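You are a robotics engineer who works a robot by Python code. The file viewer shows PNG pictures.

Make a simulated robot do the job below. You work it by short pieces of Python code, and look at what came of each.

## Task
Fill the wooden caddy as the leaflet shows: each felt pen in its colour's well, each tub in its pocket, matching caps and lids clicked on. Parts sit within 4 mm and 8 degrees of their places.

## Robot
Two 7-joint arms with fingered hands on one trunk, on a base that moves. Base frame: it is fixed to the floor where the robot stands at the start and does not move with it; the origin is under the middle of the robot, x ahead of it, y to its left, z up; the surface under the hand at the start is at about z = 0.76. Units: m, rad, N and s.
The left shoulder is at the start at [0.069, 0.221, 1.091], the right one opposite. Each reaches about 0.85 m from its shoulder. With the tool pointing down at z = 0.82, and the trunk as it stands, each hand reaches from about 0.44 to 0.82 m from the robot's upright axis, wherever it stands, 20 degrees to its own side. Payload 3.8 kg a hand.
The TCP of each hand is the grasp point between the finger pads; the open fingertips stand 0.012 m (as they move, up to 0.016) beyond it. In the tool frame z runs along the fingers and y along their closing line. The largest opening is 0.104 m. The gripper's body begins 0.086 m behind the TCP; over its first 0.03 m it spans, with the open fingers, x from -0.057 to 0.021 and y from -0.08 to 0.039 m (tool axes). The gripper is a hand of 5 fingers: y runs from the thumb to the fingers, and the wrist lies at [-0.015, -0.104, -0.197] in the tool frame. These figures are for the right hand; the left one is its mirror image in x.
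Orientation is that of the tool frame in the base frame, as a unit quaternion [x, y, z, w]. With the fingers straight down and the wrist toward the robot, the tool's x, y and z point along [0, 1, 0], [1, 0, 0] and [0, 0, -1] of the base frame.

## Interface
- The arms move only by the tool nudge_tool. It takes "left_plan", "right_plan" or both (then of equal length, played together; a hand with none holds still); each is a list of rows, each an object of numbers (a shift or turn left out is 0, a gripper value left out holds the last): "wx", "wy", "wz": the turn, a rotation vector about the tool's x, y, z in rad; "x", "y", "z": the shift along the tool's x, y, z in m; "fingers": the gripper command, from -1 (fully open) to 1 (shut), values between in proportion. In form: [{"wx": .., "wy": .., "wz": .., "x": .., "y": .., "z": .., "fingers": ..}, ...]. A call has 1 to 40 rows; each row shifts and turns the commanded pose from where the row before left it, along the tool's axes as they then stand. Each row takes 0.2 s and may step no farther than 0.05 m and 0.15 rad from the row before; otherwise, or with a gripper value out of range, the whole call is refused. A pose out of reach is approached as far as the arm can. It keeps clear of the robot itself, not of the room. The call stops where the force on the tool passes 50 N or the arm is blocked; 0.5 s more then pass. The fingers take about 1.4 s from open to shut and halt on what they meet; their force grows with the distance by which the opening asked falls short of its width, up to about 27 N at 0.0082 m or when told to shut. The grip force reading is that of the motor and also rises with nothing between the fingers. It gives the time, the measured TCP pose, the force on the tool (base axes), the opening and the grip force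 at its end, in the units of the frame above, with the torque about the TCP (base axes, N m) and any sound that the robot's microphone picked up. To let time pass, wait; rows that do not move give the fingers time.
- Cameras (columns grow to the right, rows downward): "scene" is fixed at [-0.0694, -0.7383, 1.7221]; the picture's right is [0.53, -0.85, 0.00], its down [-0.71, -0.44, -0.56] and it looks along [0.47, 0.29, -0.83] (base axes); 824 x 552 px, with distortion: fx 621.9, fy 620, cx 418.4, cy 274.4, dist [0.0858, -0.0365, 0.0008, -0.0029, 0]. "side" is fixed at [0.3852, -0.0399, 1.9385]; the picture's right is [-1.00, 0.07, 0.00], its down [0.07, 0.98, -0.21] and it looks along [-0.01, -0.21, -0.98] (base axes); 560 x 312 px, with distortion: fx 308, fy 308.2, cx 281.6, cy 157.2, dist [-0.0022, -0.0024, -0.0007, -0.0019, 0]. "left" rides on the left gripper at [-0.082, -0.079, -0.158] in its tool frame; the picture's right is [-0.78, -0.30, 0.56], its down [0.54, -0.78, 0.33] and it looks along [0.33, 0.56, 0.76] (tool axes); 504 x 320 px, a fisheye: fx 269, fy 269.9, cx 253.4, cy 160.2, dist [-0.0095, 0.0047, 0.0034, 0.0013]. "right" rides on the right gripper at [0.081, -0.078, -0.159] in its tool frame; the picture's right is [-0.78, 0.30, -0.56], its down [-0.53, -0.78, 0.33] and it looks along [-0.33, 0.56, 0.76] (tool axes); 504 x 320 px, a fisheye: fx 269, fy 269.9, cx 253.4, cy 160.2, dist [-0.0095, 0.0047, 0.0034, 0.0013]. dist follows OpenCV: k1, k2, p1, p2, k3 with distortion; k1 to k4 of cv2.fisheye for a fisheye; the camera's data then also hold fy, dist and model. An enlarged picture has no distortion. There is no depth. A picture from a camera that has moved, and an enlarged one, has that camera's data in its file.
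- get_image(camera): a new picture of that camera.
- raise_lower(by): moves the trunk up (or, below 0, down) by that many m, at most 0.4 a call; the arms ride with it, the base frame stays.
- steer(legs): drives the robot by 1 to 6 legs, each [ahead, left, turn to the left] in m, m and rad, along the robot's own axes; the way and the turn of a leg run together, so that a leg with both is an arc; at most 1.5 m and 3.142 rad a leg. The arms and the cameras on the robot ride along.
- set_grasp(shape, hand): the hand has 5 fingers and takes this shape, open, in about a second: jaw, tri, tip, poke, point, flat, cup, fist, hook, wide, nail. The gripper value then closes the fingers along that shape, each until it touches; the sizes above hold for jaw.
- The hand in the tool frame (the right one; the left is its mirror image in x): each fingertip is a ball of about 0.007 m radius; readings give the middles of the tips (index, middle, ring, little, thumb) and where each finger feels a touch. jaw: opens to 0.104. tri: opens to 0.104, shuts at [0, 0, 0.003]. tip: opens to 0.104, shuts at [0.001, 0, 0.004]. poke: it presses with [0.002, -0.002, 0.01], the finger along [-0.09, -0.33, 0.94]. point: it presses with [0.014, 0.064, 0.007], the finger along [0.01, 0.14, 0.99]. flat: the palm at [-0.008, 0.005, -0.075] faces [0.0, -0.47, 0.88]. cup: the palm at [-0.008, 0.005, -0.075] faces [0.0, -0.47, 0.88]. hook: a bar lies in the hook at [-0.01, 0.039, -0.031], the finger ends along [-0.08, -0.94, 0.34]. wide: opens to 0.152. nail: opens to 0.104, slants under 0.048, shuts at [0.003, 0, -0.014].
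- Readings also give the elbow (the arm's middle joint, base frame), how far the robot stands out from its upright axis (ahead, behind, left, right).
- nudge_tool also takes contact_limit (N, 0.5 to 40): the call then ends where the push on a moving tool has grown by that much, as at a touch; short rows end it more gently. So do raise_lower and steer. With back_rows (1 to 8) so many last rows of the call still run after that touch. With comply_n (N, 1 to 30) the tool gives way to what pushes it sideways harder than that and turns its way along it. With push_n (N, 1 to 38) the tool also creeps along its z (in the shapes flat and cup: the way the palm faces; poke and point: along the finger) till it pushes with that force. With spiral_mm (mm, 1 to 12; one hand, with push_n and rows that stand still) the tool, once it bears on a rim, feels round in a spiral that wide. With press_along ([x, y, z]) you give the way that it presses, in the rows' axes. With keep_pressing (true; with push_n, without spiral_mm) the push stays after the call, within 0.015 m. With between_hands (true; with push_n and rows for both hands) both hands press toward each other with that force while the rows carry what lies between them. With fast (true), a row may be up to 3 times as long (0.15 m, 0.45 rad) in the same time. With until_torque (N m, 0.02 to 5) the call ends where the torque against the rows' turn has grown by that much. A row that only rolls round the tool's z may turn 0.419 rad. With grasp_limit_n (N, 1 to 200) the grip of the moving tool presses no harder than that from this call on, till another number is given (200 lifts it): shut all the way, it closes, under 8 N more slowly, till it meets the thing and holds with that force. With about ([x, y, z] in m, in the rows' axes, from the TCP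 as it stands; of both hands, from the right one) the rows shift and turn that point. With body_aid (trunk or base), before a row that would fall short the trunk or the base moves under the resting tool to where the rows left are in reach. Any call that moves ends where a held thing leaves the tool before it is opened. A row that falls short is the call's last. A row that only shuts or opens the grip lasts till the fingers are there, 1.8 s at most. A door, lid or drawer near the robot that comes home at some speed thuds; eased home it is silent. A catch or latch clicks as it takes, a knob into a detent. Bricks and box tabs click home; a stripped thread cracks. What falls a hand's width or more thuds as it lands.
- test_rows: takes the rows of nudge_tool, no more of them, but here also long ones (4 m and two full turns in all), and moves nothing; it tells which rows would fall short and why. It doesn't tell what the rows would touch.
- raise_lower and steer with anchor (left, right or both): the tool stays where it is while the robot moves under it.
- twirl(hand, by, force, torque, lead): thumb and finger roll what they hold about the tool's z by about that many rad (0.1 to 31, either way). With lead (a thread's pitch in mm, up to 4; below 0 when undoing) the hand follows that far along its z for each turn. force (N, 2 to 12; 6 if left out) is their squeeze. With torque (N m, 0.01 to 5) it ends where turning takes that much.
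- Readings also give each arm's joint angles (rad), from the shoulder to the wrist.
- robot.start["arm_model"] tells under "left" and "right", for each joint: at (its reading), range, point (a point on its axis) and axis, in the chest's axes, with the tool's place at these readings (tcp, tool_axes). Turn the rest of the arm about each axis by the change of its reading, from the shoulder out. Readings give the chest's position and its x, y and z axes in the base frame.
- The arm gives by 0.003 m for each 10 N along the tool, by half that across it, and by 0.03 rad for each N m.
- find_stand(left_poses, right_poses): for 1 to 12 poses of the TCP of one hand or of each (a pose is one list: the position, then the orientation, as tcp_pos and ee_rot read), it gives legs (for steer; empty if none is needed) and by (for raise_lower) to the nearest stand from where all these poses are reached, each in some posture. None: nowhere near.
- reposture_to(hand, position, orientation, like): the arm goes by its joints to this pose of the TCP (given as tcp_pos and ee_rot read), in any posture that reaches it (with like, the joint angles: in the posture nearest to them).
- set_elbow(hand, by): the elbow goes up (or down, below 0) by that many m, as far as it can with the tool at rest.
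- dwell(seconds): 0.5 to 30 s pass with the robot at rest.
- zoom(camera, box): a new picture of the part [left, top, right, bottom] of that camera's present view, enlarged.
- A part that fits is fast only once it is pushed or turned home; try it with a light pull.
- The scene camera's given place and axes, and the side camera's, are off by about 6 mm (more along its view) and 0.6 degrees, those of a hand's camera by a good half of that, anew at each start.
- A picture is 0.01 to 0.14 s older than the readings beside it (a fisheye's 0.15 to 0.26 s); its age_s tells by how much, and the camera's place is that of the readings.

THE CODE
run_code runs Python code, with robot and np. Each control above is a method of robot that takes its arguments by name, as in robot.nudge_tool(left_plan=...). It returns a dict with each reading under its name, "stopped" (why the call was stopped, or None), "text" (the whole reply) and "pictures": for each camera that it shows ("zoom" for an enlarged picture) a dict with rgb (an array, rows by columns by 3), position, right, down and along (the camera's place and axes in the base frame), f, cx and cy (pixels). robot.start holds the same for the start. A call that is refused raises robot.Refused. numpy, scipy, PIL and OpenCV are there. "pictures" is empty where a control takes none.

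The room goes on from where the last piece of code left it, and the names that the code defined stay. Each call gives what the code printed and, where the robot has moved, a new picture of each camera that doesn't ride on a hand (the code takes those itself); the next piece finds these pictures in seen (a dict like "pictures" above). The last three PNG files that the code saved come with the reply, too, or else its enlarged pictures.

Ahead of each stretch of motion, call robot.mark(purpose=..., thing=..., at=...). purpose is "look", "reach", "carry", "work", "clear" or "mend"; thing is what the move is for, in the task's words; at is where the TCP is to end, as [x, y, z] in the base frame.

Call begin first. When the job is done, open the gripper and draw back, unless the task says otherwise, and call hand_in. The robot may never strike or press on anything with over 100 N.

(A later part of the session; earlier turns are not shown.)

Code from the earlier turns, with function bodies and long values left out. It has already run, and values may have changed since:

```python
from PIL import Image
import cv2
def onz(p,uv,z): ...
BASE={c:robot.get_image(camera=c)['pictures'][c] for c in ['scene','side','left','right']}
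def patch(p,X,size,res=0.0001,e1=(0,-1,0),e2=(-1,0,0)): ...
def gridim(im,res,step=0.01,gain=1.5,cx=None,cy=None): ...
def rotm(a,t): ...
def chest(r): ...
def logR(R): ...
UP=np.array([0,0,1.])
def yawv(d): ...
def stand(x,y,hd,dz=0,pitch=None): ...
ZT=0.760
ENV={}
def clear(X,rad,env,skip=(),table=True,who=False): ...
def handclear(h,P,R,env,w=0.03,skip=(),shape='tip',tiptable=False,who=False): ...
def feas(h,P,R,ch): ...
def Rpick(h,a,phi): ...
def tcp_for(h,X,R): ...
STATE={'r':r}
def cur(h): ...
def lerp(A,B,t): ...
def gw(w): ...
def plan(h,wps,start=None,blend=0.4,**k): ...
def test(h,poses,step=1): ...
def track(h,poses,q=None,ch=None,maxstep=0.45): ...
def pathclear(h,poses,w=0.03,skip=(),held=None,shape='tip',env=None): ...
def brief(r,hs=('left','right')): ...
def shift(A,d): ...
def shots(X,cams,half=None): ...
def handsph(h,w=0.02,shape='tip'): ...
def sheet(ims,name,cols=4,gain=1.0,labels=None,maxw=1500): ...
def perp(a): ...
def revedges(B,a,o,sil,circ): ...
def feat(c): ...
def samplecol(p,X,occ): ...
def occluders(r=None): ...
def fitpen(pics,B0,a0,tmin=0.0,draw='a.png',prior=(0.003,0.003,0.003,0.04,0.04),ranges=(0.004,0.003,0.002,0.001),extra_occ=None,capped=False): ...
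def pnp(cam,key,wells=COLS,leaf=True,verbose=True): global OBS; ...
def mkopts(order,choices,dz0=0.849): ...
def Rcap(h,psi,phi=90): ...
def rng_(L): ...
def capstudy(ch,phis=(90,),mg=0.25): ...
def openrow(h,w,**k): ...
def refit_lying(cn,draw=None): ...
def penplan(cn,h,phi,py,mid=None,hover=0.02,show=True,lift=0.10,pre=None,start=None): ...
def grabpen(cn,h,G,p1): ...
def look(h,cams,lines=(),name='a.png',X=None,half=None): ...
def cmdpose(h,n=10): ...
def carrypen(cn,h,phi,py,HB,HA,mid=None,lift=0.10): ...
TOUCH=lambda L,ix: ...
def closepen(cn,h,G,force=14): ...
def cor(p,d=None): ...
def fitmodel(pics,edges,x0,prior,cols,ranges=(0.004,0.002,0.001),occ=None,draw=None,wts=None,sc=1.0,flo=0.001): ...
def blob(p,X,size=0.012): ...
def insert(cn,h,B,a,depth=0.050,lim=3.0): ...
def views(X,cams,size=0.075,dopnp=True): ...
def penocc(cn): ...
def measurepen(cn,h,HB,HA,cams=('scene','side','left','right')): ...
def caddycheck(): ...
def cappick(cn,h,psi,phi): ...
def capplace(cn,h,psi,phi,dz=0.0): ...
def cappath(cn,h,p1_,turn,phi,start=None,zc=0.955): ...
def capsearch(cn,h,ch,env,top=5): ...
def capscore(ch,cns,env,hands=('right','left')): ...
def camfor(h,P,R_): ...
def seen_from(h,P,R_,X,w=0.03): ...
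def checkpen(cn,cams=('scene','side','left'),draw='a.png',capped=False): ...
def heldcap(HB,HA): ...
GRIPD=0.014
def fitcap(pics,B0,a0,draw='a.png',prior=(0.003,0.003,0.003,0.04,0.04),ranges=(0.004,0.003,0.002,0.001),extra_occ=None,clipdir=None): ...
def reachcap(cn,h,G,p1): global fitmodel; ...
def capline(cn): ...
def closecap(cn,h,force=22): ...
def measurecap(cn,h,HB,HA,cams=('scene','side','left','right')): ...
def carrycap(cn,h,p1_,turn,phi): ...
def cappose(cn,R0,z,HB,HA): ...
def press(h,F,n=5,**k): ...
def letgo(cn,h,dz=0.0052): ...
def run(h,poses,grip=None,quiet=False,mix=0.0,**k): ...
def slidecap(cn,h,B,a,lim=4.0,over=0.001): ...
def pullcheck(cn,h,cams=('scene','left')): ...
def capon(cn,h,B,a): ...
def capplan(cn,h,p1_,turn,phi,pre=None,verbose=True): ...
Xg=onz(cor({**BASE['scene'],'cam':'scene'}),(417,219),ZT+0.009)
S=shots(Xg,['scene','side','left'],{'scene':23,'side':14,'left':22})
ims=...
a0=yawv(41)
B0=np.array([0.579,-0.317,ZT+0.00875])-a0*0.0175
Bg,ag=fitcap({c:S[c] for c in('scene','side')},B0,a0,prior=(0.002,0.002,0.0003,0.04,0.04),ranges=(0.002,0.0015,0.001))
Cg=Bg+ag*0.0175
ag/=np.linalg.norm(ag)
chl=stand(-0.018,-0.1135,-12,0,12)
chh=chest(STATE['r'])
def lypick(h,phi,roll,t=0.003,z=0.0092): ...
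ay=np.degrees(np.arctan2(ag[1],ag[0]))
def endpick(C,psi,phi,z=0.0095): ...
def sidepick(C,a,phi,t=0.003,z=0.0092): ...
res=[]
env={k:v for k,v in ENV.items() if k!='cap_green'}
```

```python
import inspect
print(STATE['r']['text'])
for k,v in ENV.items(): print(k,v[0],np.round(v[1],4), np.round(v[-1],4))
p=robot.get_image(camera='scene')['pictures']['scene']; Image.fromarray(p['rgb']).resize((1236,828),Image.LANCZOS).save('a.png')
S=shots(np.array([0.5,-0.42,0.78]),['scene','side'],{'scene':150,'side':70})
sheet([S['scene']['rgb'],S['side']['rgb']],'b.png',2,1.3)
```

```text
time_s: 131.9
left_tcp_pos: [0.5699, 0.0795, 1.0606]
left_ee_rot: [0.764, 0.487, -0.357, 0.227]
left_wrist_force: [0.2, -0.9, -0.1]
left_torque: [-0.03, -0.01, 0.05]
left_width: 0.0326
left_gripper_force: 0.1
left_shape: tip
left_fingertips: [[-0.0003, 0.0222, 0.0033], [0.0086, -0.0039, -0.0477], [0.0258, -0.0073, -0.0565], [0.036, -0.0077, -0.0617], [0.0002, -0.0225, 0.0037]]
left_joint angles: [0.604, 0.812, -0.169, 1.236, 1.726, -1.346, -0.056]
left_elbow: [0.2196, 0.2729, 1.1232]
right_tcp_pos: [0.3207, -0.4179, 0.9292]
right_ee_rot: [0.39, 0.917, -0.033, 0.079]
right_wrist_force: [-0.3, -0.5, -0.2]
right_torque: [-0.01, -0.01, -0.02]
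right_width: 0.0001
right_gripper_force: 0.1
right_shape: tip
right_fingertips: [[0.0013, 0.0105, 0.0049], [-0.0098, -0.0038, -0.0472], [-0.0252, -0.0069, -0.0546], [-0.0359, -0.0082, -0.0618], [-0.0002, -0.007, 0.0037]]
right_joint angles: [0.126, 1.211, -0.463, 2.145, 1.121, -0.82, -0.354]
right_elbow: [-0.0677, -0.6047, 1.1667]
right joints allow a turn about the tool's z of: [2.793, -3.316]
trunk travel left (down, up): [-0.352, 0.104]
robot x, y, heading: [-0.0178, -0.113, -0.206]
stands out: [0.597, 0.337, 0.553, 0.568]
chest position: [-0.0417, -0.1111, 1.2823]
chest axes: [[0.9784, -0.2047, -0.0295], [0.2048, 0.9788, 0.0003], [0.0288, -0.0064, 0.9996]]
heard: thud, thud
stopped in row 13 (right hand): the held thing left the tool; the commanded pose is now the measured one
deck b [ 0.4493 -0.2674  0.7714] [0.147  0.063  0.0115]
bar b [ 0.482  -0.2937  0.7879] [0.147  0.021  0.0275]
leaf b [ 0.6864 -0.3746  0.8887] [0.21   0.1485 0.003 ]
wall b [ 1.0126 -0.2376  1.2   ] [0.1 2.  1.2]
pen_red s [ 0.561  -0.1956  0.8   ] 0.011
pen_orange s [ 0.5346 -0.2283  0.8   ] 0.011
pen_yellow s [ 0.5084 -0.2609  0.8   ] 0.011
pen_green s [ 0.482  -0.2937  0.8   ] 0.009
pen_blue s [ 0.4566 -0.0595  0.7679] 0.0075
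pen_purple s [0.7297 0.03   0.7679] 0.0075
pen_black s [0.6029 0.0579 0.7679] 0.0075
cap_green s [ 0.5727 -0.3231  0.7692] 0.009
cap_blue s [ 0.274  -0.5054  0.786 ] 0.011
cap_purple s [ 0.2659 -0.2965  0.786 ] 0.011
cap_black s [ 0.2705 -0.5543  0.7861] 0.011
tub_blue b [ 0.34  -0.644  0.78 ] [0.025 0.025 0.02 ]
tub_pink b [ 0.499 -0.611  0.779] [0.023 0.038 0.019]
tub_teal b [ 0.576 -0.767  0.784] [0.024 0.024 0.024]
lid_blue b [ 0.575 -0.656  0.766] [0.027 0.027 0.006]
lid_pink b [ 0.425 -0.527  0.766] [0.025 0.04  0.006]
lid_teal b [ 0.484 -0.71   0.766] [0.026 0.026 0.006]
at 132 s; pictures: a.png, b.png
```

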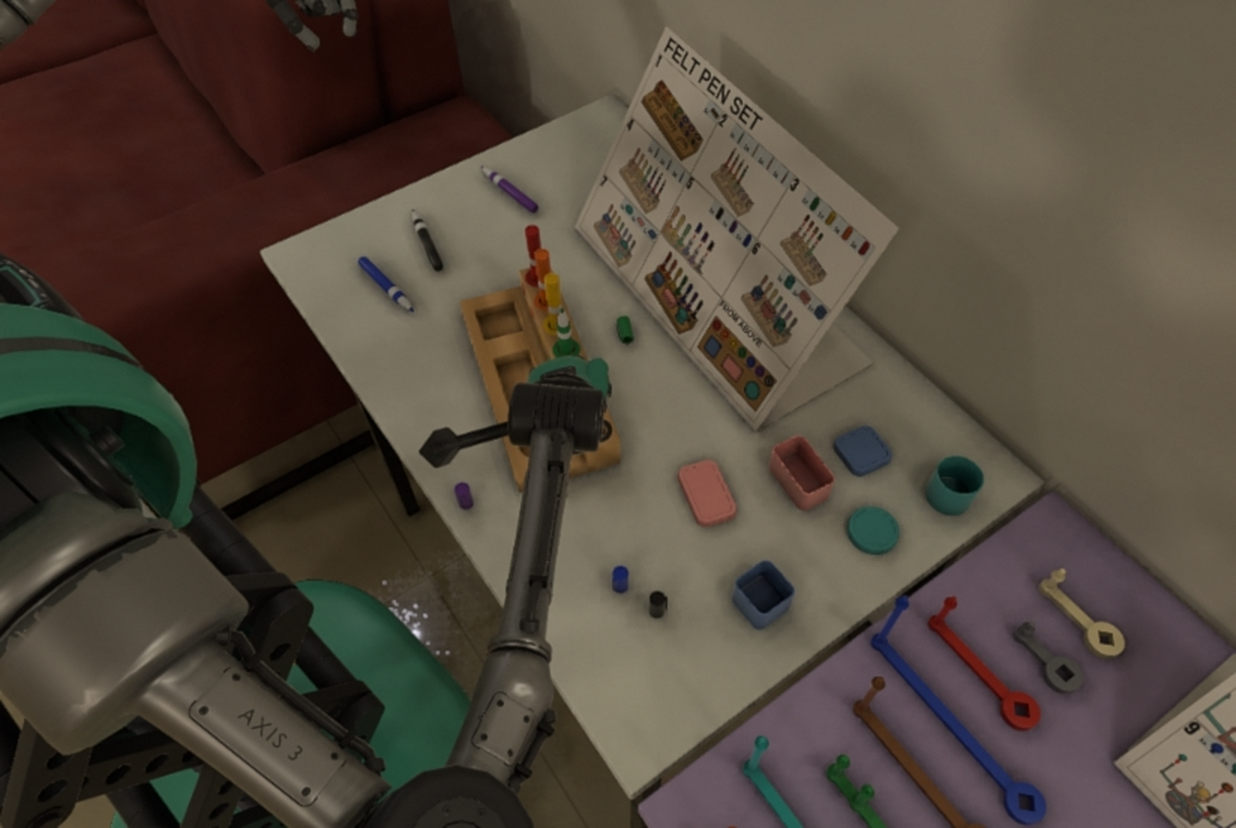

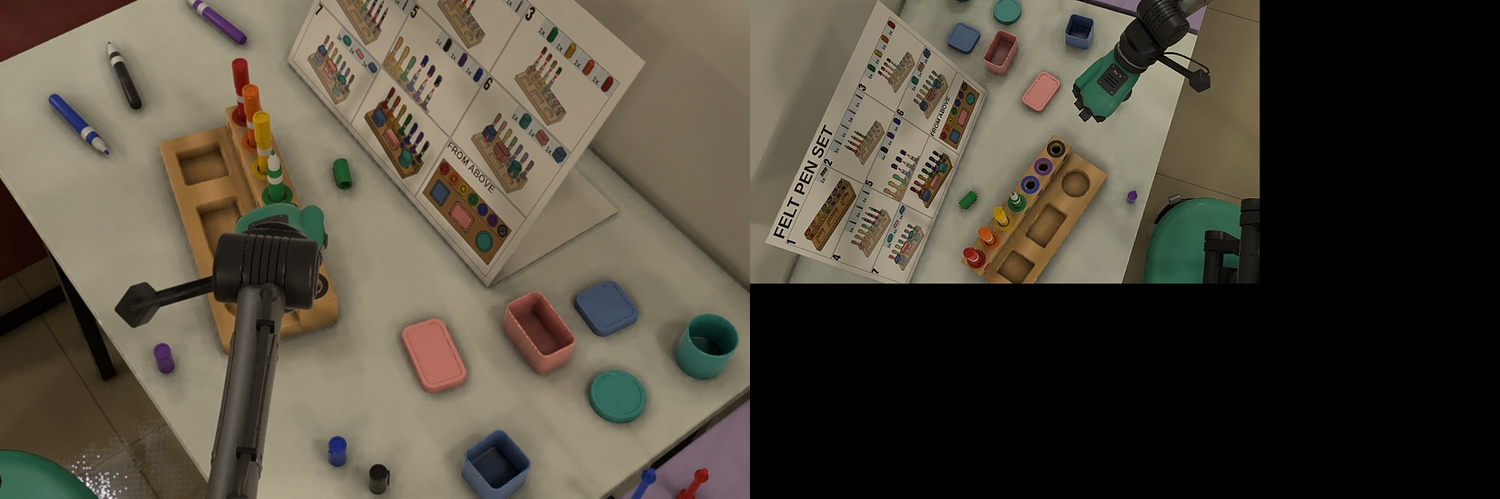

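```python
print(chl, Cg, ag, ay, GRIPD)
chh=chest(STATE['r'])
res=[]
for h in ('right','left'):
    for phi in (0.01,10,20,30,40,140,150,160,170,179.9):
        for roll in (-30,-20,-10,0,10,20,30):
            G=lypick(h,phi,roll); c=handclear(h,*G,ENV,0.03,skip=('cap_green',),who=True)
            if c[0]>0.003: res.append((h,phi,roll,round(c[0]*1000),c[1],round(feas(h,*G,chl),2),round(feas(h,*G,chh),2)))
for x in res: print(x)
G=endpick(Cg,ay,90); print('end',handclear('right',*G,ENV,0.05,skip=('cap_green',),who=True),feas('right',*G,chl),feas('right',*G,chh))
for py in range(0,130,10):
    print(py,[(phi,round(feas('right',*capplace('green','right',py-90,phi),chl),2),round(feas('right',*capplace('green','right',py-90,phi),chh),2),round(handclear('right',*capplace('green','right',py-90,phi),ENV,0.028,skip=('pen_green',))*1000)) for phi in (0.1,10,20,35)])
```

```text
(array([ 0.0113, -0.1197,  1.0995]), array([[ 0.9568,  0.2079,  0.2034],
       [-0.2034,  0.9781, -0.0432],
       [-0.2079,  0.    ,  0.9781]])) [ 0.5794 -0.317   0.7692] [0.7429 0.6694 0.    ] 42.020815678520435 0.014
('right', 0.01, 10, 7, 'pen_yellow', np.float64(0.68), -1)
('right', 0.01, 20, 8, 'leaf', np.float64(0.7), -1)
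('right', 10, 10, 13, 'leaf', np.float64(0.56), -1)
('right', 10, 20, 6, 'leaf', np.float64(0.54), -1)
('right', 20, 10, 10, 'leaf', np.float64(0.41), -1)
('right', 30, 10, 6, 'leaf', -1, -1)
('right', 40, 10, 3, 'leaf', -1, -1)
('right', 150, -30, 6, 'table', -1, -1)
('right', 150, -20, 9, 'leaf', -1, -1)
('right', 160, -20, 13, 'table', -1, -1)
('right', 170, -20, 12, 'bar', -1, -1)
('right', 170, -10, 18, 'leaf', -1, -1)
('right', 179.9, -20, 11, 'bar', np.float64(0.1), -1)
('right', 179.9, -10, 18, 'leaf', -1, -1)
('left', 0.01, -20, 8, 'bar', -1, -1)
('left', 0.01, -10, 18, 'leaf', -1, -1)
('left', 0.01, 0, 8, 'leaf', -1, -1)
('left', 10, -20, 10, 'bar', -1, -1)
('left', 10, -10, 18, 'table', -1, -1)
('left', 20, -20, 10, 'table', -1, -1)
('left', 160, 10, 7, 'leaf', np.float64(0.45), -1)
('left', 170, 10, 12, 'pen_orange', np.float64(0.5), -1)
('left', 179.9, 10, 13, 'pen_orange', np.float64(0.48), -1)
('left', 179.9, 20, 9, 'leaf', np.float64(0.19), -1)
end (np.float64(0.016386742942408723), 'leaf') 0.9734186581084937 -1
0 [(0.1, np.float64(0.13), np.float64(0.58), 10), (10, np.float64(0.13), np.float64(0.62), 10), (20, np.float64(0.2), np.float64(0.62), 10), (35, np.float64(0.31), np.float64(0.53), 10)]
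10 [(0.1, np.float64(0.35), np.float64(0.73), 13), (10, np.float64(0.34), np.float64(0.75), 13), (20, np.float64(0.26), np.float64(0.69), 14), (35, np.float64(0.3), np.float64(0.55), 14)]
20 [(0.1, np.float64(0.35), np.float64(0.85), 15), (10, np.float64(0.27), np.float64(0.83), 17), (20, np.float64(0.22), np.float64(0.72), 17), (35, np.float64(0.22), np.float64(0.65), 17)]
30 [(0.1, np.float64(0.32), np.float64(0.95), 15), (10, np.float64(0.24), np.float64(0.91), 21), (20, np.float64(0.19), np.float64(0.64), 21), (35, np.float64(0.18), np.float64(0.75), 21)]
40 [(0.1, np.float64(0.32), np.float64(1.04), 15), (10, np.float64(0.24), np.float64(0.97), 24), (20, np.float64(0.19), np.float64(0.68), 24), (35, np.float64(0.17), np.float64(0.75), 24)]
50 [(0.1, np.float64(0.37), np.float64(1.0), 15), (10, np.float64(0.29), np.float64(1.01), 28), (20, np.float64(0.23), np.float64(0.85), 28), (35, np.float64(0.2), np.float64(0.78), 28)]
60 [(0.1, np.float64(0.44), np.float64(0.91), 15), (10, np.float64(0.37), np.float64(1.06), 25), (20, np.float64(0.31), np.float64(0.98), 25), (35, np.float64(0.26), np.float64(0.84), 24)]
70 [(0.1, np.float64(0.55), np.float64(0.77), 16), (10, np.float64(0.47), np.float64(0.93), 21), (20, np.float64(0.41), np.float64(1.07), 21), (35, np.float64(0.35), np.float64(0.94), 21)]
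80 [(0.1, np.float64(0.68), np.float64(0.56), 17), (10, np.float64(0.61), np.float64(0.76), 17), (20, np.float64(0.54), np.float64(0.91), 17), (35, np.float64(0.47), np.float64(1.07), 17)]
90 [(0.1, np.float64(0.74), np.float64(0.24), 14), (10, np.float64(0.76), np.float64(0.51), 14), (20, np.float64(0.69), np.float64(0.71), 13), (35, np.float64(0.6), np.float64(0.94), 13)]
100 [(0.1, np.float64(0.61), -1, 10), (10, np.float64(0.8), np.float64(0.07), 10), (20, np.float64(0.86), np.float64(0.43), 10), (35, np.float64(0.75), np.float64(0.74), 10)]
110 [(0.1, np.float64(0.57), -1, 7), (10, np.float64(0.77), -1, 7), (20, np.float64(0.81), -1, 7), (35, np.float64(0.91), np.float64(0.48), 7)]
120 [(0.1, np.float64(0.55), -1, 4), (10, np.float64(0.61), -1, 4), (20, np.float64(0.67), -1, 4), (35, np.float64(0.8), np.float64(-0.06), 4)]
at 132 s; pictures: none, as the robot has not moved
```

```python
h='right'
G=endpick(Cg,ay,90); Hh=shift(G,UP*0.25)
p1=plan(h,[Hh]); print(len(p1),test(h,p1)); q,m=track(h,p1); print(np.round(m,2)); print(pathclear(h,p1,0.05))
print([ (round(z,2),handclear(h,*shift(G,UP*z),ENV,0.05,skip=('cap_green',),who=True)) for z in (0,0.03,0.07,0.12,0.18)])
print([ (round(z,2),round(feas(h,*shift(G,UP*z),chl),2)) for z in (0,0.03,0.07,0.12,0.18)])
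L=shift(cur('left'),-UP*0.18); print('left',feas('left',*L,chl),handclear('left',*L,ENV,0.032,who=True))
for C in [(0.50,-0.46),(0.50,-0.47),(0.51,-0.45),(0.52,-0.44),(0.49,-0.44)]:
    for yw in (70,85,100):
        E=endpick(C,yw,88); S_=sidepick(C,yawv(yw),35); S2=sidepick(C,yawv(yw),20)
        print(C,yw,'lay',round(feas(h,*E,chl),2),handclear(h,*E,ENV,0.05,skip=('cap_green',),who=True),'side35',round(feas(h,*S_,chl),2),handclear(h,*S_,ENV,0.03,skip=('cap_green',),who=True),'side20',round(feas(h,*S2,chl),2),round(handclear(h,*S2,ENV,0.03,skip=('cap_green',))*1000))
```

```text
10 every row is in reach
[0.39 0.45 0.54 0.65 0.77 0.78 0.73 0.74 0.73 0.69]
[(107, 'bar'), (114, 'bar'), (106, 'pen_green'), (88, 'pen_green'), (82, 'pen_green'), (90, 'pen_green'), (100, 'pen_yellow'), (116, 'pen_yellow'), (131, 'pen_yellow'), (134, 'pen_yellow')]
[(0, (np.float64(0.016386742942408723), 'leaf')), (0.03, (np.float64(0.03141270813091295), 'leaf')), (0.07, (np.float64(0.05144732838225186), 'leaf')), (0.12, (np.float64(0.0681757782494439), 'pen_green')), (0.18, (np.float64(0.08629982750518933), 'pen_yellow'))]
[(0, np.float64(0.97)), (0.03, np.float64(1.01)), (0.07, np.float64(1.03)), (0.12, np.float64(1.02)), (0.18, np.float64(0.96))]
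left 0.8274325329129968 (np.float64(0.09699365827933581), 'pen_black')
(0.5, -0.46) 70 lay 0.86 (np.float64(0.01793879903044797), 'lid_pink') side35 0.51 (np.float64(-0.011410629504404805), 'pen_green') side20 0.66 -13
(0.5, -0.46) 85 lay 0.68 (np.float64(0.02051224618807357), 'table') side35 0.61 (np.float64(0.01618153738033412), 'table') side20 0.66 19
(0.5, -0.46) 100 lay 0.49 (np.float64(0.02051224618807357), 'table') side35 0.59 (np.float64(0.01618153738033412), 'table') side20 0.62 19
(0.5, -0.47) 70 lay 0.83 (np.float64(0.013050012150074028), 'lid_pink') side35 0.52 (np.float64(-0.018746087686851105), 'pen_green') side20 0.68 -8
(0.5, -0.47) 85 lay 0.65 (np.float64(0.02051224618807357), 'table') side35 0.63 (np.float64(0.01618153738033412), 'table') side20 0.67 19
(0.5, -0.47) 100 lay 0.45 (np.float64(0.02051224618807357), 'table') side35 0.6 (np.float64(0.01618153738033412), 'table') side20 0.63 19
(0.51, -0.45) 70 lay 0.83 (np.float64(0.02051224618807357), 'table') side35 0.51 (np.float64(-0.014068339765083319), 'pen_yellow') side20 0.65 -18
(0.51, -0.45) 85 lay 0.64 (np.float64(0.02051224618807357), 'table') side35 0.62 (np.float64(0.014333791162122453), 'pen_green') side20 0.7 15
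(0.51, -0.45) 100 lay 0.43 (np.float64(0.02051224618807357), 'table') side35 0.63 (np.float64(0.01618153738033412), 'table') side20 0.66 19
(0.52, -0.44) 70 lay 0.79 (np.float64(0.0203949562528824), 'leaf') side35 0.5 (np.float64(-0.020173381534215024), 'pen_yellow') side20 0.65 -10
(0.52, -0.44) 85 lay 0.59 (np.float64(0.02051224618807357), 'table') side35 0.63 (np.float64(0.009795271567507657), 'pen_green') side20 0.74 4
(0.52, -0.44) 100 lay 0.36 (np.float64(0.02051224618807357), 'table') side35 0.67 (np.float64(0.01618153738033412), 'table') side20 0.69 19
(0.49, -0.44) 70 lay 0.92 (np.float64(0.02051224618807357), 'table') side35 0.46 (np.float64(0.0005918940232068834), 'pen_green') side20 0.61 -1
(0.49, -0.44) 85 lay 0.77 (np.float64(0.02051224618807357), 'table') side35 0.59 (np.float64(0.008677372981202653), 'bar') side20 0.61 19
(0.49, -0.44) 100 lay 0.63 (np.float64(0.02051224618807357), 'table') side35 0.55 (np.float64(0.00622370847550071), 'bar') side20 0.57 19
at 132 s; pictures: scene, side
```

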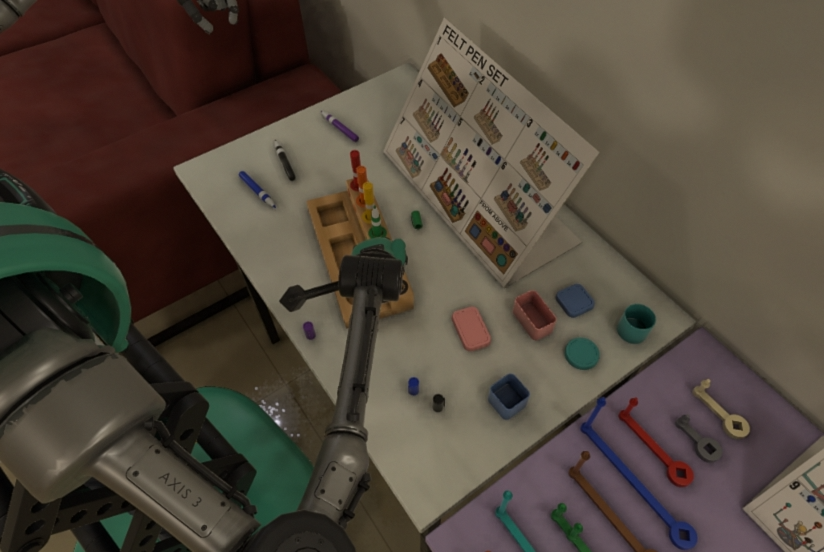

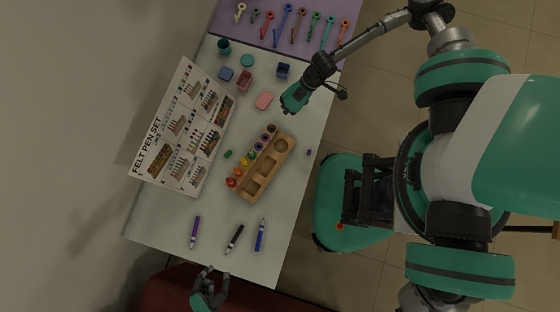

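```python
robot.mark(purpose='mend',thing='green cap',at=list(map(float,G[0])))
r=run(h,p1,grip=gw(0.050))
assert not r['stopped']
r=robot.raise_lower(by=-0.18); STATE['r']=r; brief(r); print(chest(r))
print('offset from hover',(cur(h)[0]-G[0])*1000,np.degrees(logR(cur(h)[1]@G[1].T)))
def lyline(C,a):
    n=np.cross(UP,a); th=np.linspace(0,6.3,30); c=(np.outer(np.cos(th),n)+np.outer(np.sin(th),UP))*0.00875
    return [C+a*0.0175+c,C-a*0.0175+c]
S=look(h,['scene','side','right'],lyline(Cg,ag),X=Cg+UP*0.02)
```

```text
t 134.7 stopped: None
right [0.5824, -0.3192, 1.0232] [0.405, 0.914, -0.002, 0.001] F [0.2, 0.0, 1.0] T [0.03, 0.01, 0.03] w 0.0491 gf 0.1 q [1.087, 0.279, -0.717, 1.04, 1.082, -1.258, -0.522] tips [-0.0002, 0.0321, 0.0046] [-0.001, -0.0332, 0.0026]
  > right joints allow a turn about the tool's z of: [2.094, -0.524]
C-M before [ 0.4535  0.6439 -0.9402] err mm [ 2.5954 -2.1292  0.2511] deg [-0.256  -0.0115  0.1822]
t 137.4 stopped: None
left [0.5696, 0.0799, 0.8821] [0.766, 0.487, -0.352, 0.228] F [-0.8, 0.3, 0.7] T [0.03, 0.02, -0.01] w 0.0326 gf 0.0 q [0.536, 0.777, 0.122, 1.503, 1.644, -1.431, 0.047] tips [-0.0003, 0.0222, 0.0033] [0.0002, -0.0225, 0.0037]
right [0.5798, -0.3175, 0.8452] [0.406, 0.914, -0.001, 0.002] F [-0.2, -1.2, 1.0] T [0.01, -0.02, 0.03] w 0.0491 gf 0.1 q [1.072, 0.309, -0.541, 1.389, 0.932, -1.421, -0.408] tips [-0.0002, 0.0321, 0.0046] [-0.001, -0.0332, 0.0026]
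(array([ 0.0088, -0.1216,  1.0971]), array([[ 0.9572,  0.205 ,  0.2044],
       [-0.2005,  0.9788, -0.0427],
       [-0.2088, -0.0001,  0.978 ]]))
offset from hover [-0.0046 -0.4292 72.2511] [-0.1978 -0.1628  0.0775]
at 137 s; pictures: scene, side, a.png
```

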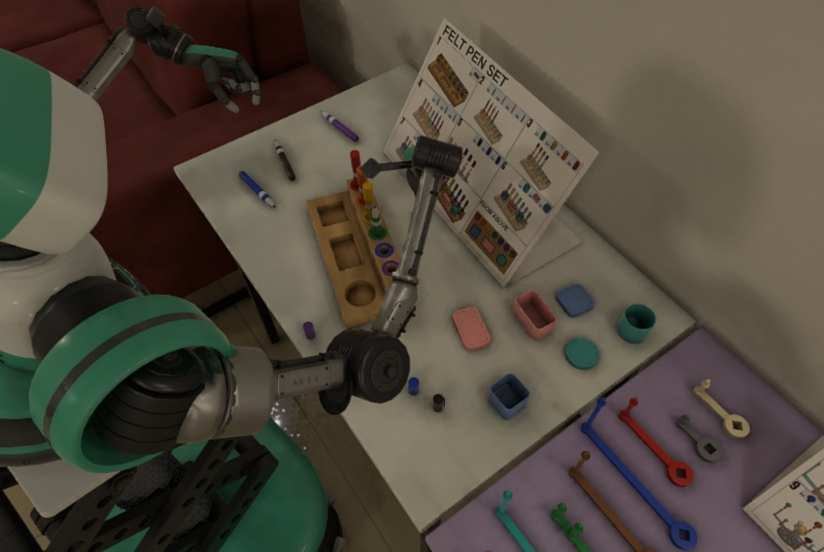

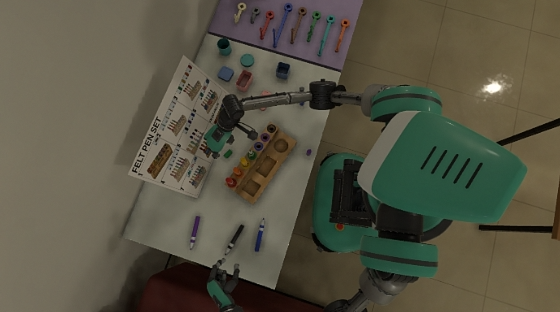

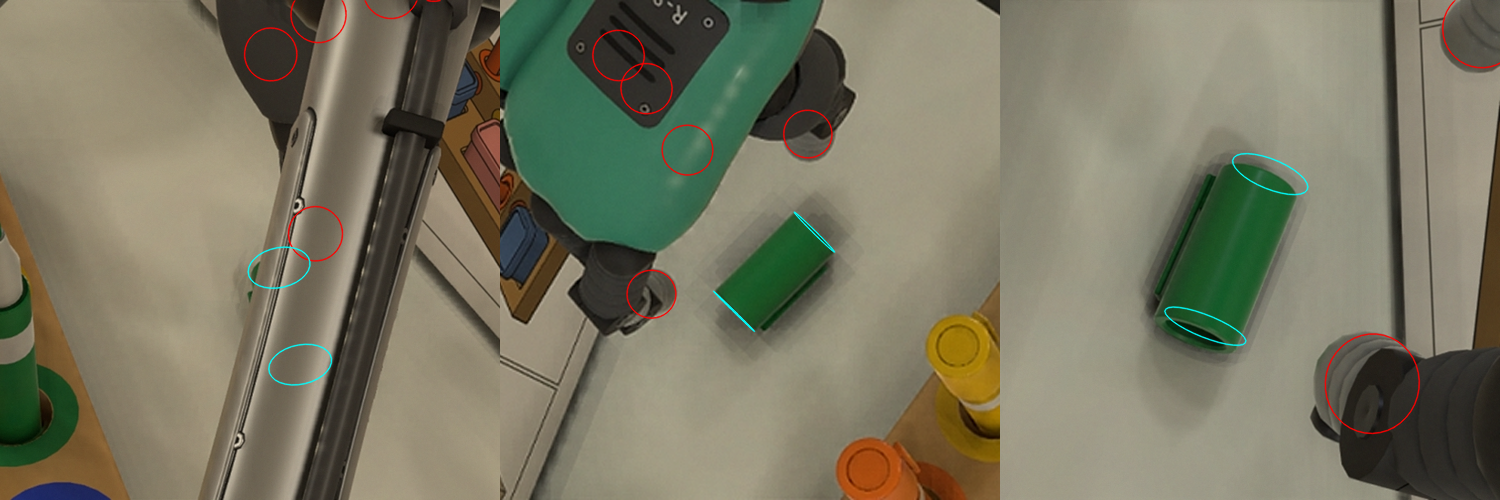

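```python
r=run(h,plan(h,[shift(G,UP*0.012)]),contact_limit=None) if False else run(h,plan(h,[shift(G,UP*0.012)]))
assert not r['stopped']
r=run(h,[shift(G,UP*0.004),shift(G,-UP*0.004)],contact_limit=2.0,mix=0.5)
P,R_=cur(h); print('cap centre in tool',R_.T@(Cg-P)*1000)
S=look(h,['side','right','left'],lyline(Cg,ag),X=Cg+UP*0.01)
```

```text
t 138.6 stopped: None
right [0.5796, -0.3168, 0.7854] [0.406, 0.914, 0.0, 0.001] F [0.4, -0.3, 0.1] T [0.03, 0.02, 0.01] w 0.0491 gf 0.1 q [0.986, 0.305, -0.56, 1.346, 0.909, -1.312, -0.466] tips [-0.0002, 0.0321, 0.0046] [-0.001, -0.0332, 0.0026]
  > right joints allow a turn about the tool's z of: [2.618, -0.873]
C-M before [ 0.5646  1.1775 -2.326 ] err mm [-0.2046  0.2708  0.4511] deg [-0.0466 -0.1047  0.0775]
t 140.0 stopped: stopped in row 2 (right hand): the force on the tool changed by as much as was asked; the commanded pose now lies on the row's line, as far along as the tool got
right [0.5805, -0.3174, 0.7721] [0.407, 0.914, 0.002, -0.002] F [0.6, -0.7, 0.3] T [0.03, -0.01, 0.02] w 0.0491 gf 0.0 q [0.974, 0.3, -0.56, 1.316, 0.913, -1.285, -0.489] tips [-0.0002, 0.0321, 0.0046] [-0.001, -0.0332, 0.0026]
  > right_touch: [[0.0036, 0.0341, 0.0117], -, -, -, -]
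  > right joints allow a turn about the tool's z of: [2.618, -0.873]
  > stopped in row 2 (right hand): the force on the tool changed by as much as was asked; the commanded pose now lies on the row's line, as far along as the tool got
C-M before [-0.0008 -0.2723 -0.4855] err mm [ 0.6954 -0.3292  3.1511] deg [ 0.3024  0.1161 -0.0272]
cap centre in tool [ 0.9944 -0.6026  2.9052]
at 140 s; pictures: scene, side, a.png
```

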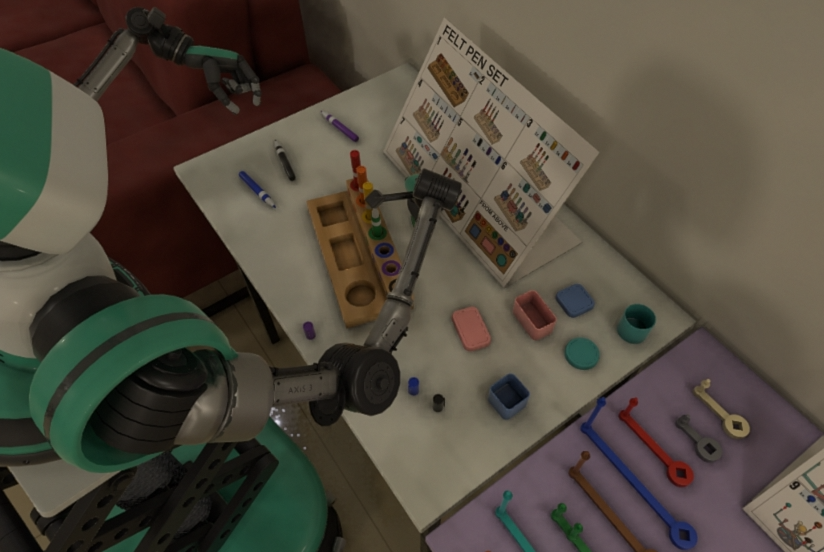

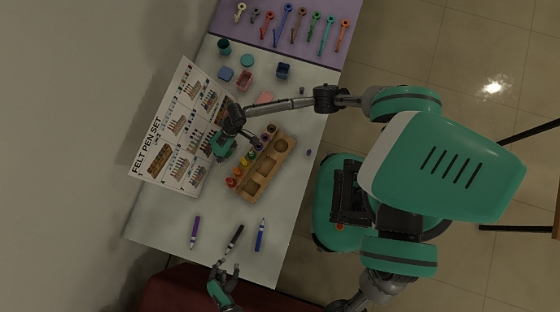

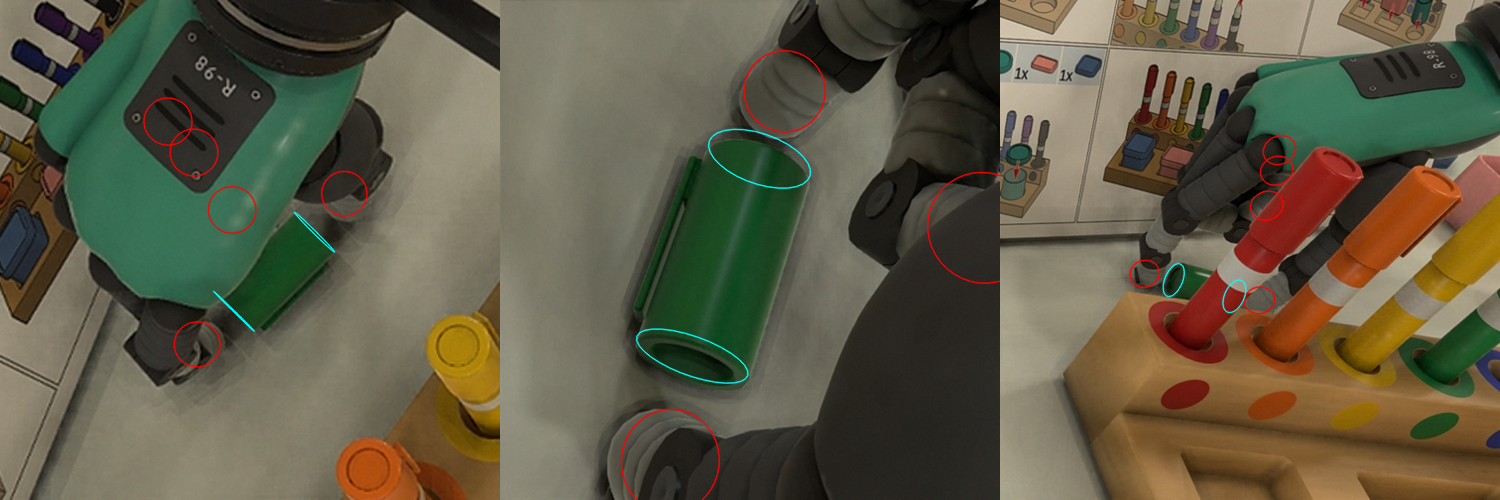

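```python
P,R_=cur(h); C=cmdpose(h,6); print((C-P)*1000)
d=R_.T@(P-C)+np.array([0.0007,0,-0.0008])
r=robot.nudge_tool(right_plan=[dict(x=d[0],y=d[1],z=d[2],fingers=gw(0.042)),dict(fingers=1.0)],grasp_limit_n=9); STATE['r']=r; brief(r,(h,))
P,R_=cur(h); print('cap centre in tool',R_.T@(Cg-P)*1000)
S=look(h,['side','right','left'],lyline(Cg,ag),X=Cg+UP*0.005)
```

```text
[-0.8321  0.4981 -0.948 ]
t 141.5 stopped: None
right [0.5802, -0.3165, 0.7722] [0.407, 0.914, 0.002, -0.002] F [0.3, 0.0, 0.3] T [0.01, 0.03, 0.02] w 0.0304 gf 9.3 q [0.977, 0.3, -0.56, 1.318, 0.913, -1.29, -0.485] tips [-0.0006, 0.0198, 0.0045] [0.0006, -0.0223, 0.0023]
  > right_touch: [[-0.0003, 0.015, 0.0027], -, -, -, [-0.0003, -0.0192, 0.0009]]
  > right joints allow a turn about the tool's z of: [2.618, -0.873]
cap centre in tool [ 0.1243 -0.982   2.9998]
at 141 s; pictures: scene, side, a.png
```

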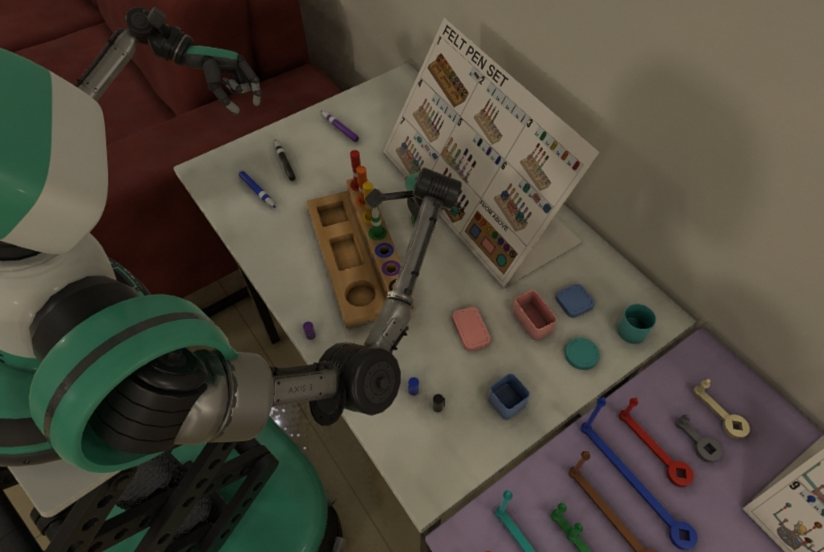

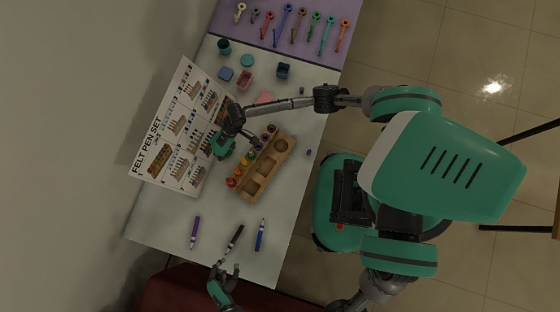

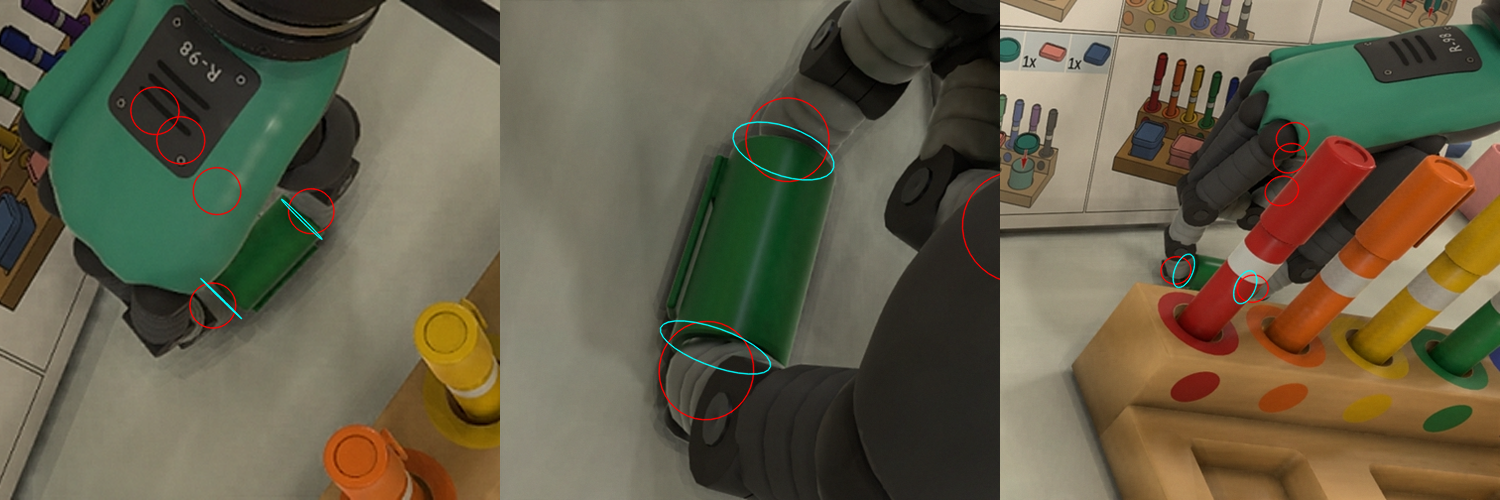

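```python
G0=cur(h); HC=np.array([0.0001,-0.0026,0.003])   # cap centre in the hand
def layplan(C,yw,phi,py,show=True):
    R1=rotm(UP,np.radians(yw-ay))@G0[1]; L=(np.r_[C,ZT+0.00875]-R1@HC,R1)
    mid=lerp(shift(G0,UP*0.05),shift(L,UP*0.05),0.5); mid=(mid[0]+np.array([-0.0,0.0,0.0]),mid[1])
    pa=plan(h,[shift(G0,UP*0.05),shift(L,UP*0.05),shift(L,UP*0.005)],blend=0.35)
    Sg=sidepick(C,yawv(yw),phi,z=0.0095)
    pb=plan(h,[shift(L,UP*0.045),shift(Sg,UP*0.045),shift(Sg,UP*0.01)],start=L,blend=0.4)
    E=capplace('green',h,py-90,phi,0.034)
    pc=plan(h,[shift(Sg,UP*0.13),shift(E,UP*0.03),E],start=Sg,blend=0.4)
    allp=pa+[L]+pb+[Sg]+pc+[shift(E,-UP*0.036)]
    q,m=track(h,allp)
    hc=np.array([[*HC+np.array([0,t,0]),0.011] for t in(-0.012,0,0.012)])
    print(C,yw,phi,py,len(pa),len(pb),len(pc),'margin',np.round(m.min(),2) if q is not None else ('none',m),min(pathclear(h,pa[2:-2],0.03,skip=('cap_green',),held=hc)),min(pathclear(h,pb,0.05,skip=('cap_green',))),min(pathclear(h,pc,0.018,skip=('cap_green','pen_green'))),min(pathclear(h,pc[:-3],0.018,skip=('cap_green',))))
    return L,pa,Sg,pb,E,pc,allp
for C,yw,phi,py in [((0.50,-0.47),85,25,85),((0.50,-0.47),90,25,85),((0.51,-0.46),88,25,85),((0.51,-0.46),88,35,90)]:
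    o=layplan(np.array(C),yw,phi,py)
    print(test(h,o[-1]))
```

```text
[ 0.5  -0.47] 85 25 85 10 16 18 margin 0.24 (40, 'held:table') (22, 'leaf') (24, 'pen_yellow') (25, 'pen_green')
every row is in reach
[ 0.5  -0.47] 90 25 85 11 16 18 margin 0.21 (39, 'held:table') (24, 'leaf') (24, 'pen_yellow') (28, 'table')
every row is in reach
[ 0.51 -0.46] 88 25 85 11 16 18 margin 0.24 (38, 'held:table') (19, 'leaf') (24, 'pen_yellow') (22, 'pen_green')
every row is in reach
[ 0.51 -0.46] 88 35 90 11 17 18 margin 0.22 (38, 'held:table') (19, 'leaf') (23, 'pen_yellow') (19, 'pen_green')
every row is in reach
at 141 s; pictures: scene, side
```

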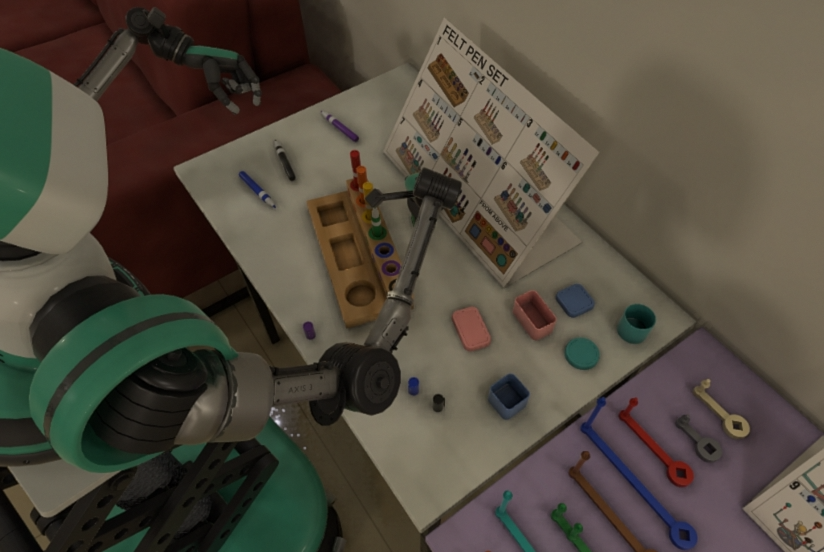

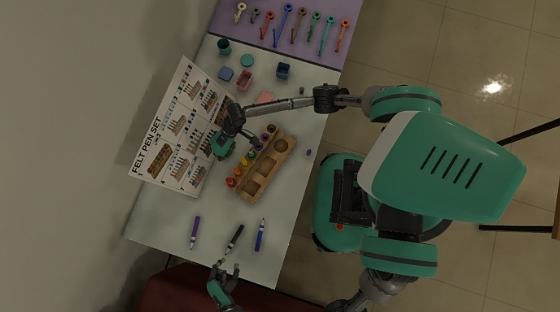

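```python
Cl=np.array([0.50,-0.47]); L,pa,Sg,pb,E,pc,allp=layplan(Cl,86,25,85)
robot.mark(purpose='mend',thing='green cap',at=list(map(float,L[0])))
r=run(h,pa); assert not r['stopped']
r=run(h,[shift(L,-UP*0.002)],contact_limit=1.5,mix=0.5)
P,R_=cur(h); Cn=P+R_@HC; print(Cn,Cn[2]-ZT)
S=look(h,['scene','side','right'],lyline(Cn,R_[:,1]),X=Cn+UP*0.005)
```

```text
[ 0.5  -0.47] 86 25 85 10 16 18 margin 0.24 (41, 'held:table') (23, 'leaf') (24, 'pen_yellow') (28, 'table')
t 143.9 stopped: None
right [0.501, -0.468, 0.7771] [0.037, 0.999, -0.001, -0.003] F [0.1, 0.9, 0.5] T [0.04, -0.01, -0.04] w 0.0294 gf 9.1 q [1.068, 0.515, -0.468, 1.059, 1.347, -1.74, -1.478] tips [-0.0004, 0.0196, 0.0021] [0.0003, -0.0205, 0.003]
  > right_touch: [[0.0006, 0.0157, 0.004], -, -, -, [0.0004, -0.0194, 0.001]]
  > right joints allow a turn about the tool's z of: [4.538, -0.873]
C-M before [-0.098  -0.0746  0.5072] err mm [ 0.7023 -0.5794 -0.1036] deg [-0.2401  0.0544 -0.2143]
t 145.0 stopped: stopped in row 1 (right hand): the force on the tool changed by as much as was asked; the commanded pose now lies on the row's line, as far along as the tool got
right [0.4999, -0.4677, 0.774] [0.037, 0.999, 0.0, -0.003] F [-0.7, -1.0, 0.4] T [0.02, 0.01, 0.02] w 0.0294 gf 8.6 q [1.066, 0.511, -0.469, 1.049, 1.344, -1.733, -1.489] tips [-0.0004, 0.0196, 0.0021] [0.0003, -0.0205, 0.003]
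  > right_touch: [[0.0, 0.0161, 0.0026], -, -, -, [-0.0002, -0.0189, 0.0007]]
  > right joints allow a turn about the tool's z of: [4.538, -0.873]
  > stopped in row 1 (right hand): the force on the tool changed by as much as was asked; the commanded pose now lies on the row's line, as far along as the tool got
C-M before [-0.7647  0.1725  0.5946] err mm [-0.3977 -0.2794  3.7964] deg [-0.1255  0.0504 -0.2146]
[ 0.4996 -0.4703  0.771 ] 0.010552360179324594
at 145 s; pictures: scene, side, a.png
```

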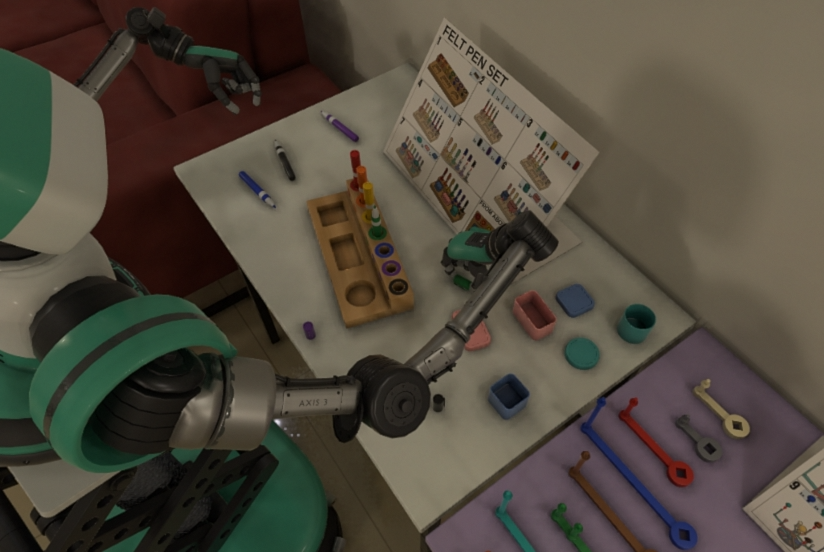

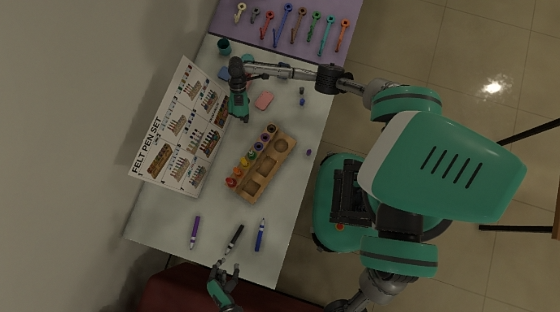

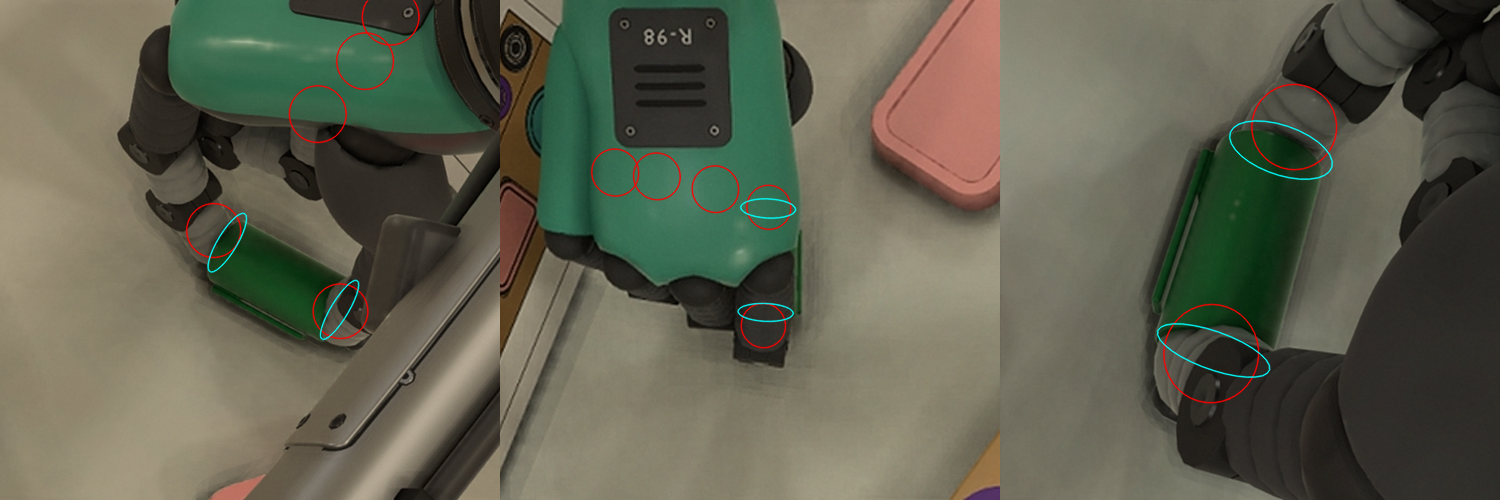

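```python
r=openrow(h,0.050); brief(r,(h,))
L1=cur(h); Sg=sidepick(Cl,yawv(86),25,z=0.0095)
pb=plan(h,[shift(L1,UP*0.045),shift(Sg,UP*0.05),shift(Sg,UP*0.025)],blend=0.4)
print(test(h,pb),pathclear(h,pb,0.05))
robot.mark(purpose='mend',thing='green cap',at=list(map(float,Sg[0])))
r=run(h,pb,grip=[gw(0.05)]*5+[gw(0.030)]*(len(pb)-5))
Cn=np.r_[Cl,ZT+0.00875]
S=look(h,['scene','side','right'],lyline(Cn,yawv(86)),X=Cn+UP*0.005)
```

```text
t 146.7 stopped: None
right [0.5001, -0.4678, 0.7735] [0.037, 0.999, -0.001, -0.003] F [-0.3, -1.1, 0.0] T [0.0, 0.02, 0.04] w 0.0499 gf 0.2 q [1.066, 0.51, -0.469, 1.049, 1.344, -1.733, -1.489] tips [0.0007, 0.0325, 0.0041] [0.0006, -0.033, 0.0034]
  > left_mean force: [0.05, -0.07, 0.04]
  > right_mean force: [-0.13, -0.05, 0.42]
  > right joints allow a turn about the tool's z of: [4.538, -0.873]
every row is in reach [(24, 'lid_pink'), (40, 'lid_pink'), (44, 'lid_pink'), (44, 'lid_pink'), (44, 'lid_pink'), (44, 'lid_pink'), (45, 'lid_pink'), (45, 'lid_pink'), (46, 'lid_pink'), (47, 'lid_pink'), (48, 'leaf'), (46, 'leaf'), (44, 'leaf'), (43, 'leaf'), (35, 'leaf'), (30, 'leaf')]
t 150.3 stopped: None
right [0.5021, -0.4663, 0.7995] [0.713, 0.667, -0.157, 0.147] F [-0.4, 0.0, -0.4] T [-0.02, -0.04, 0.01] w 0.0273 gf 0.0 q [0.712, 0.548, -0.541, 1.88, 0.129, -1.539, 0.264] tips [-0.0004, 0.0216, 0.0035] [-0.0001, -0.0233, 0.0024]
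  > right joints allow a turn about the tool's z of: [2.269, -3.316]
C-M before [ 0.1505  0.4819 -0.5968] err mm [ 1.522  -0.2653  1.7054] deg [ 0.1528 -0.021   0.184 ]
at 150 s; pictures: scene, side, a.png
```

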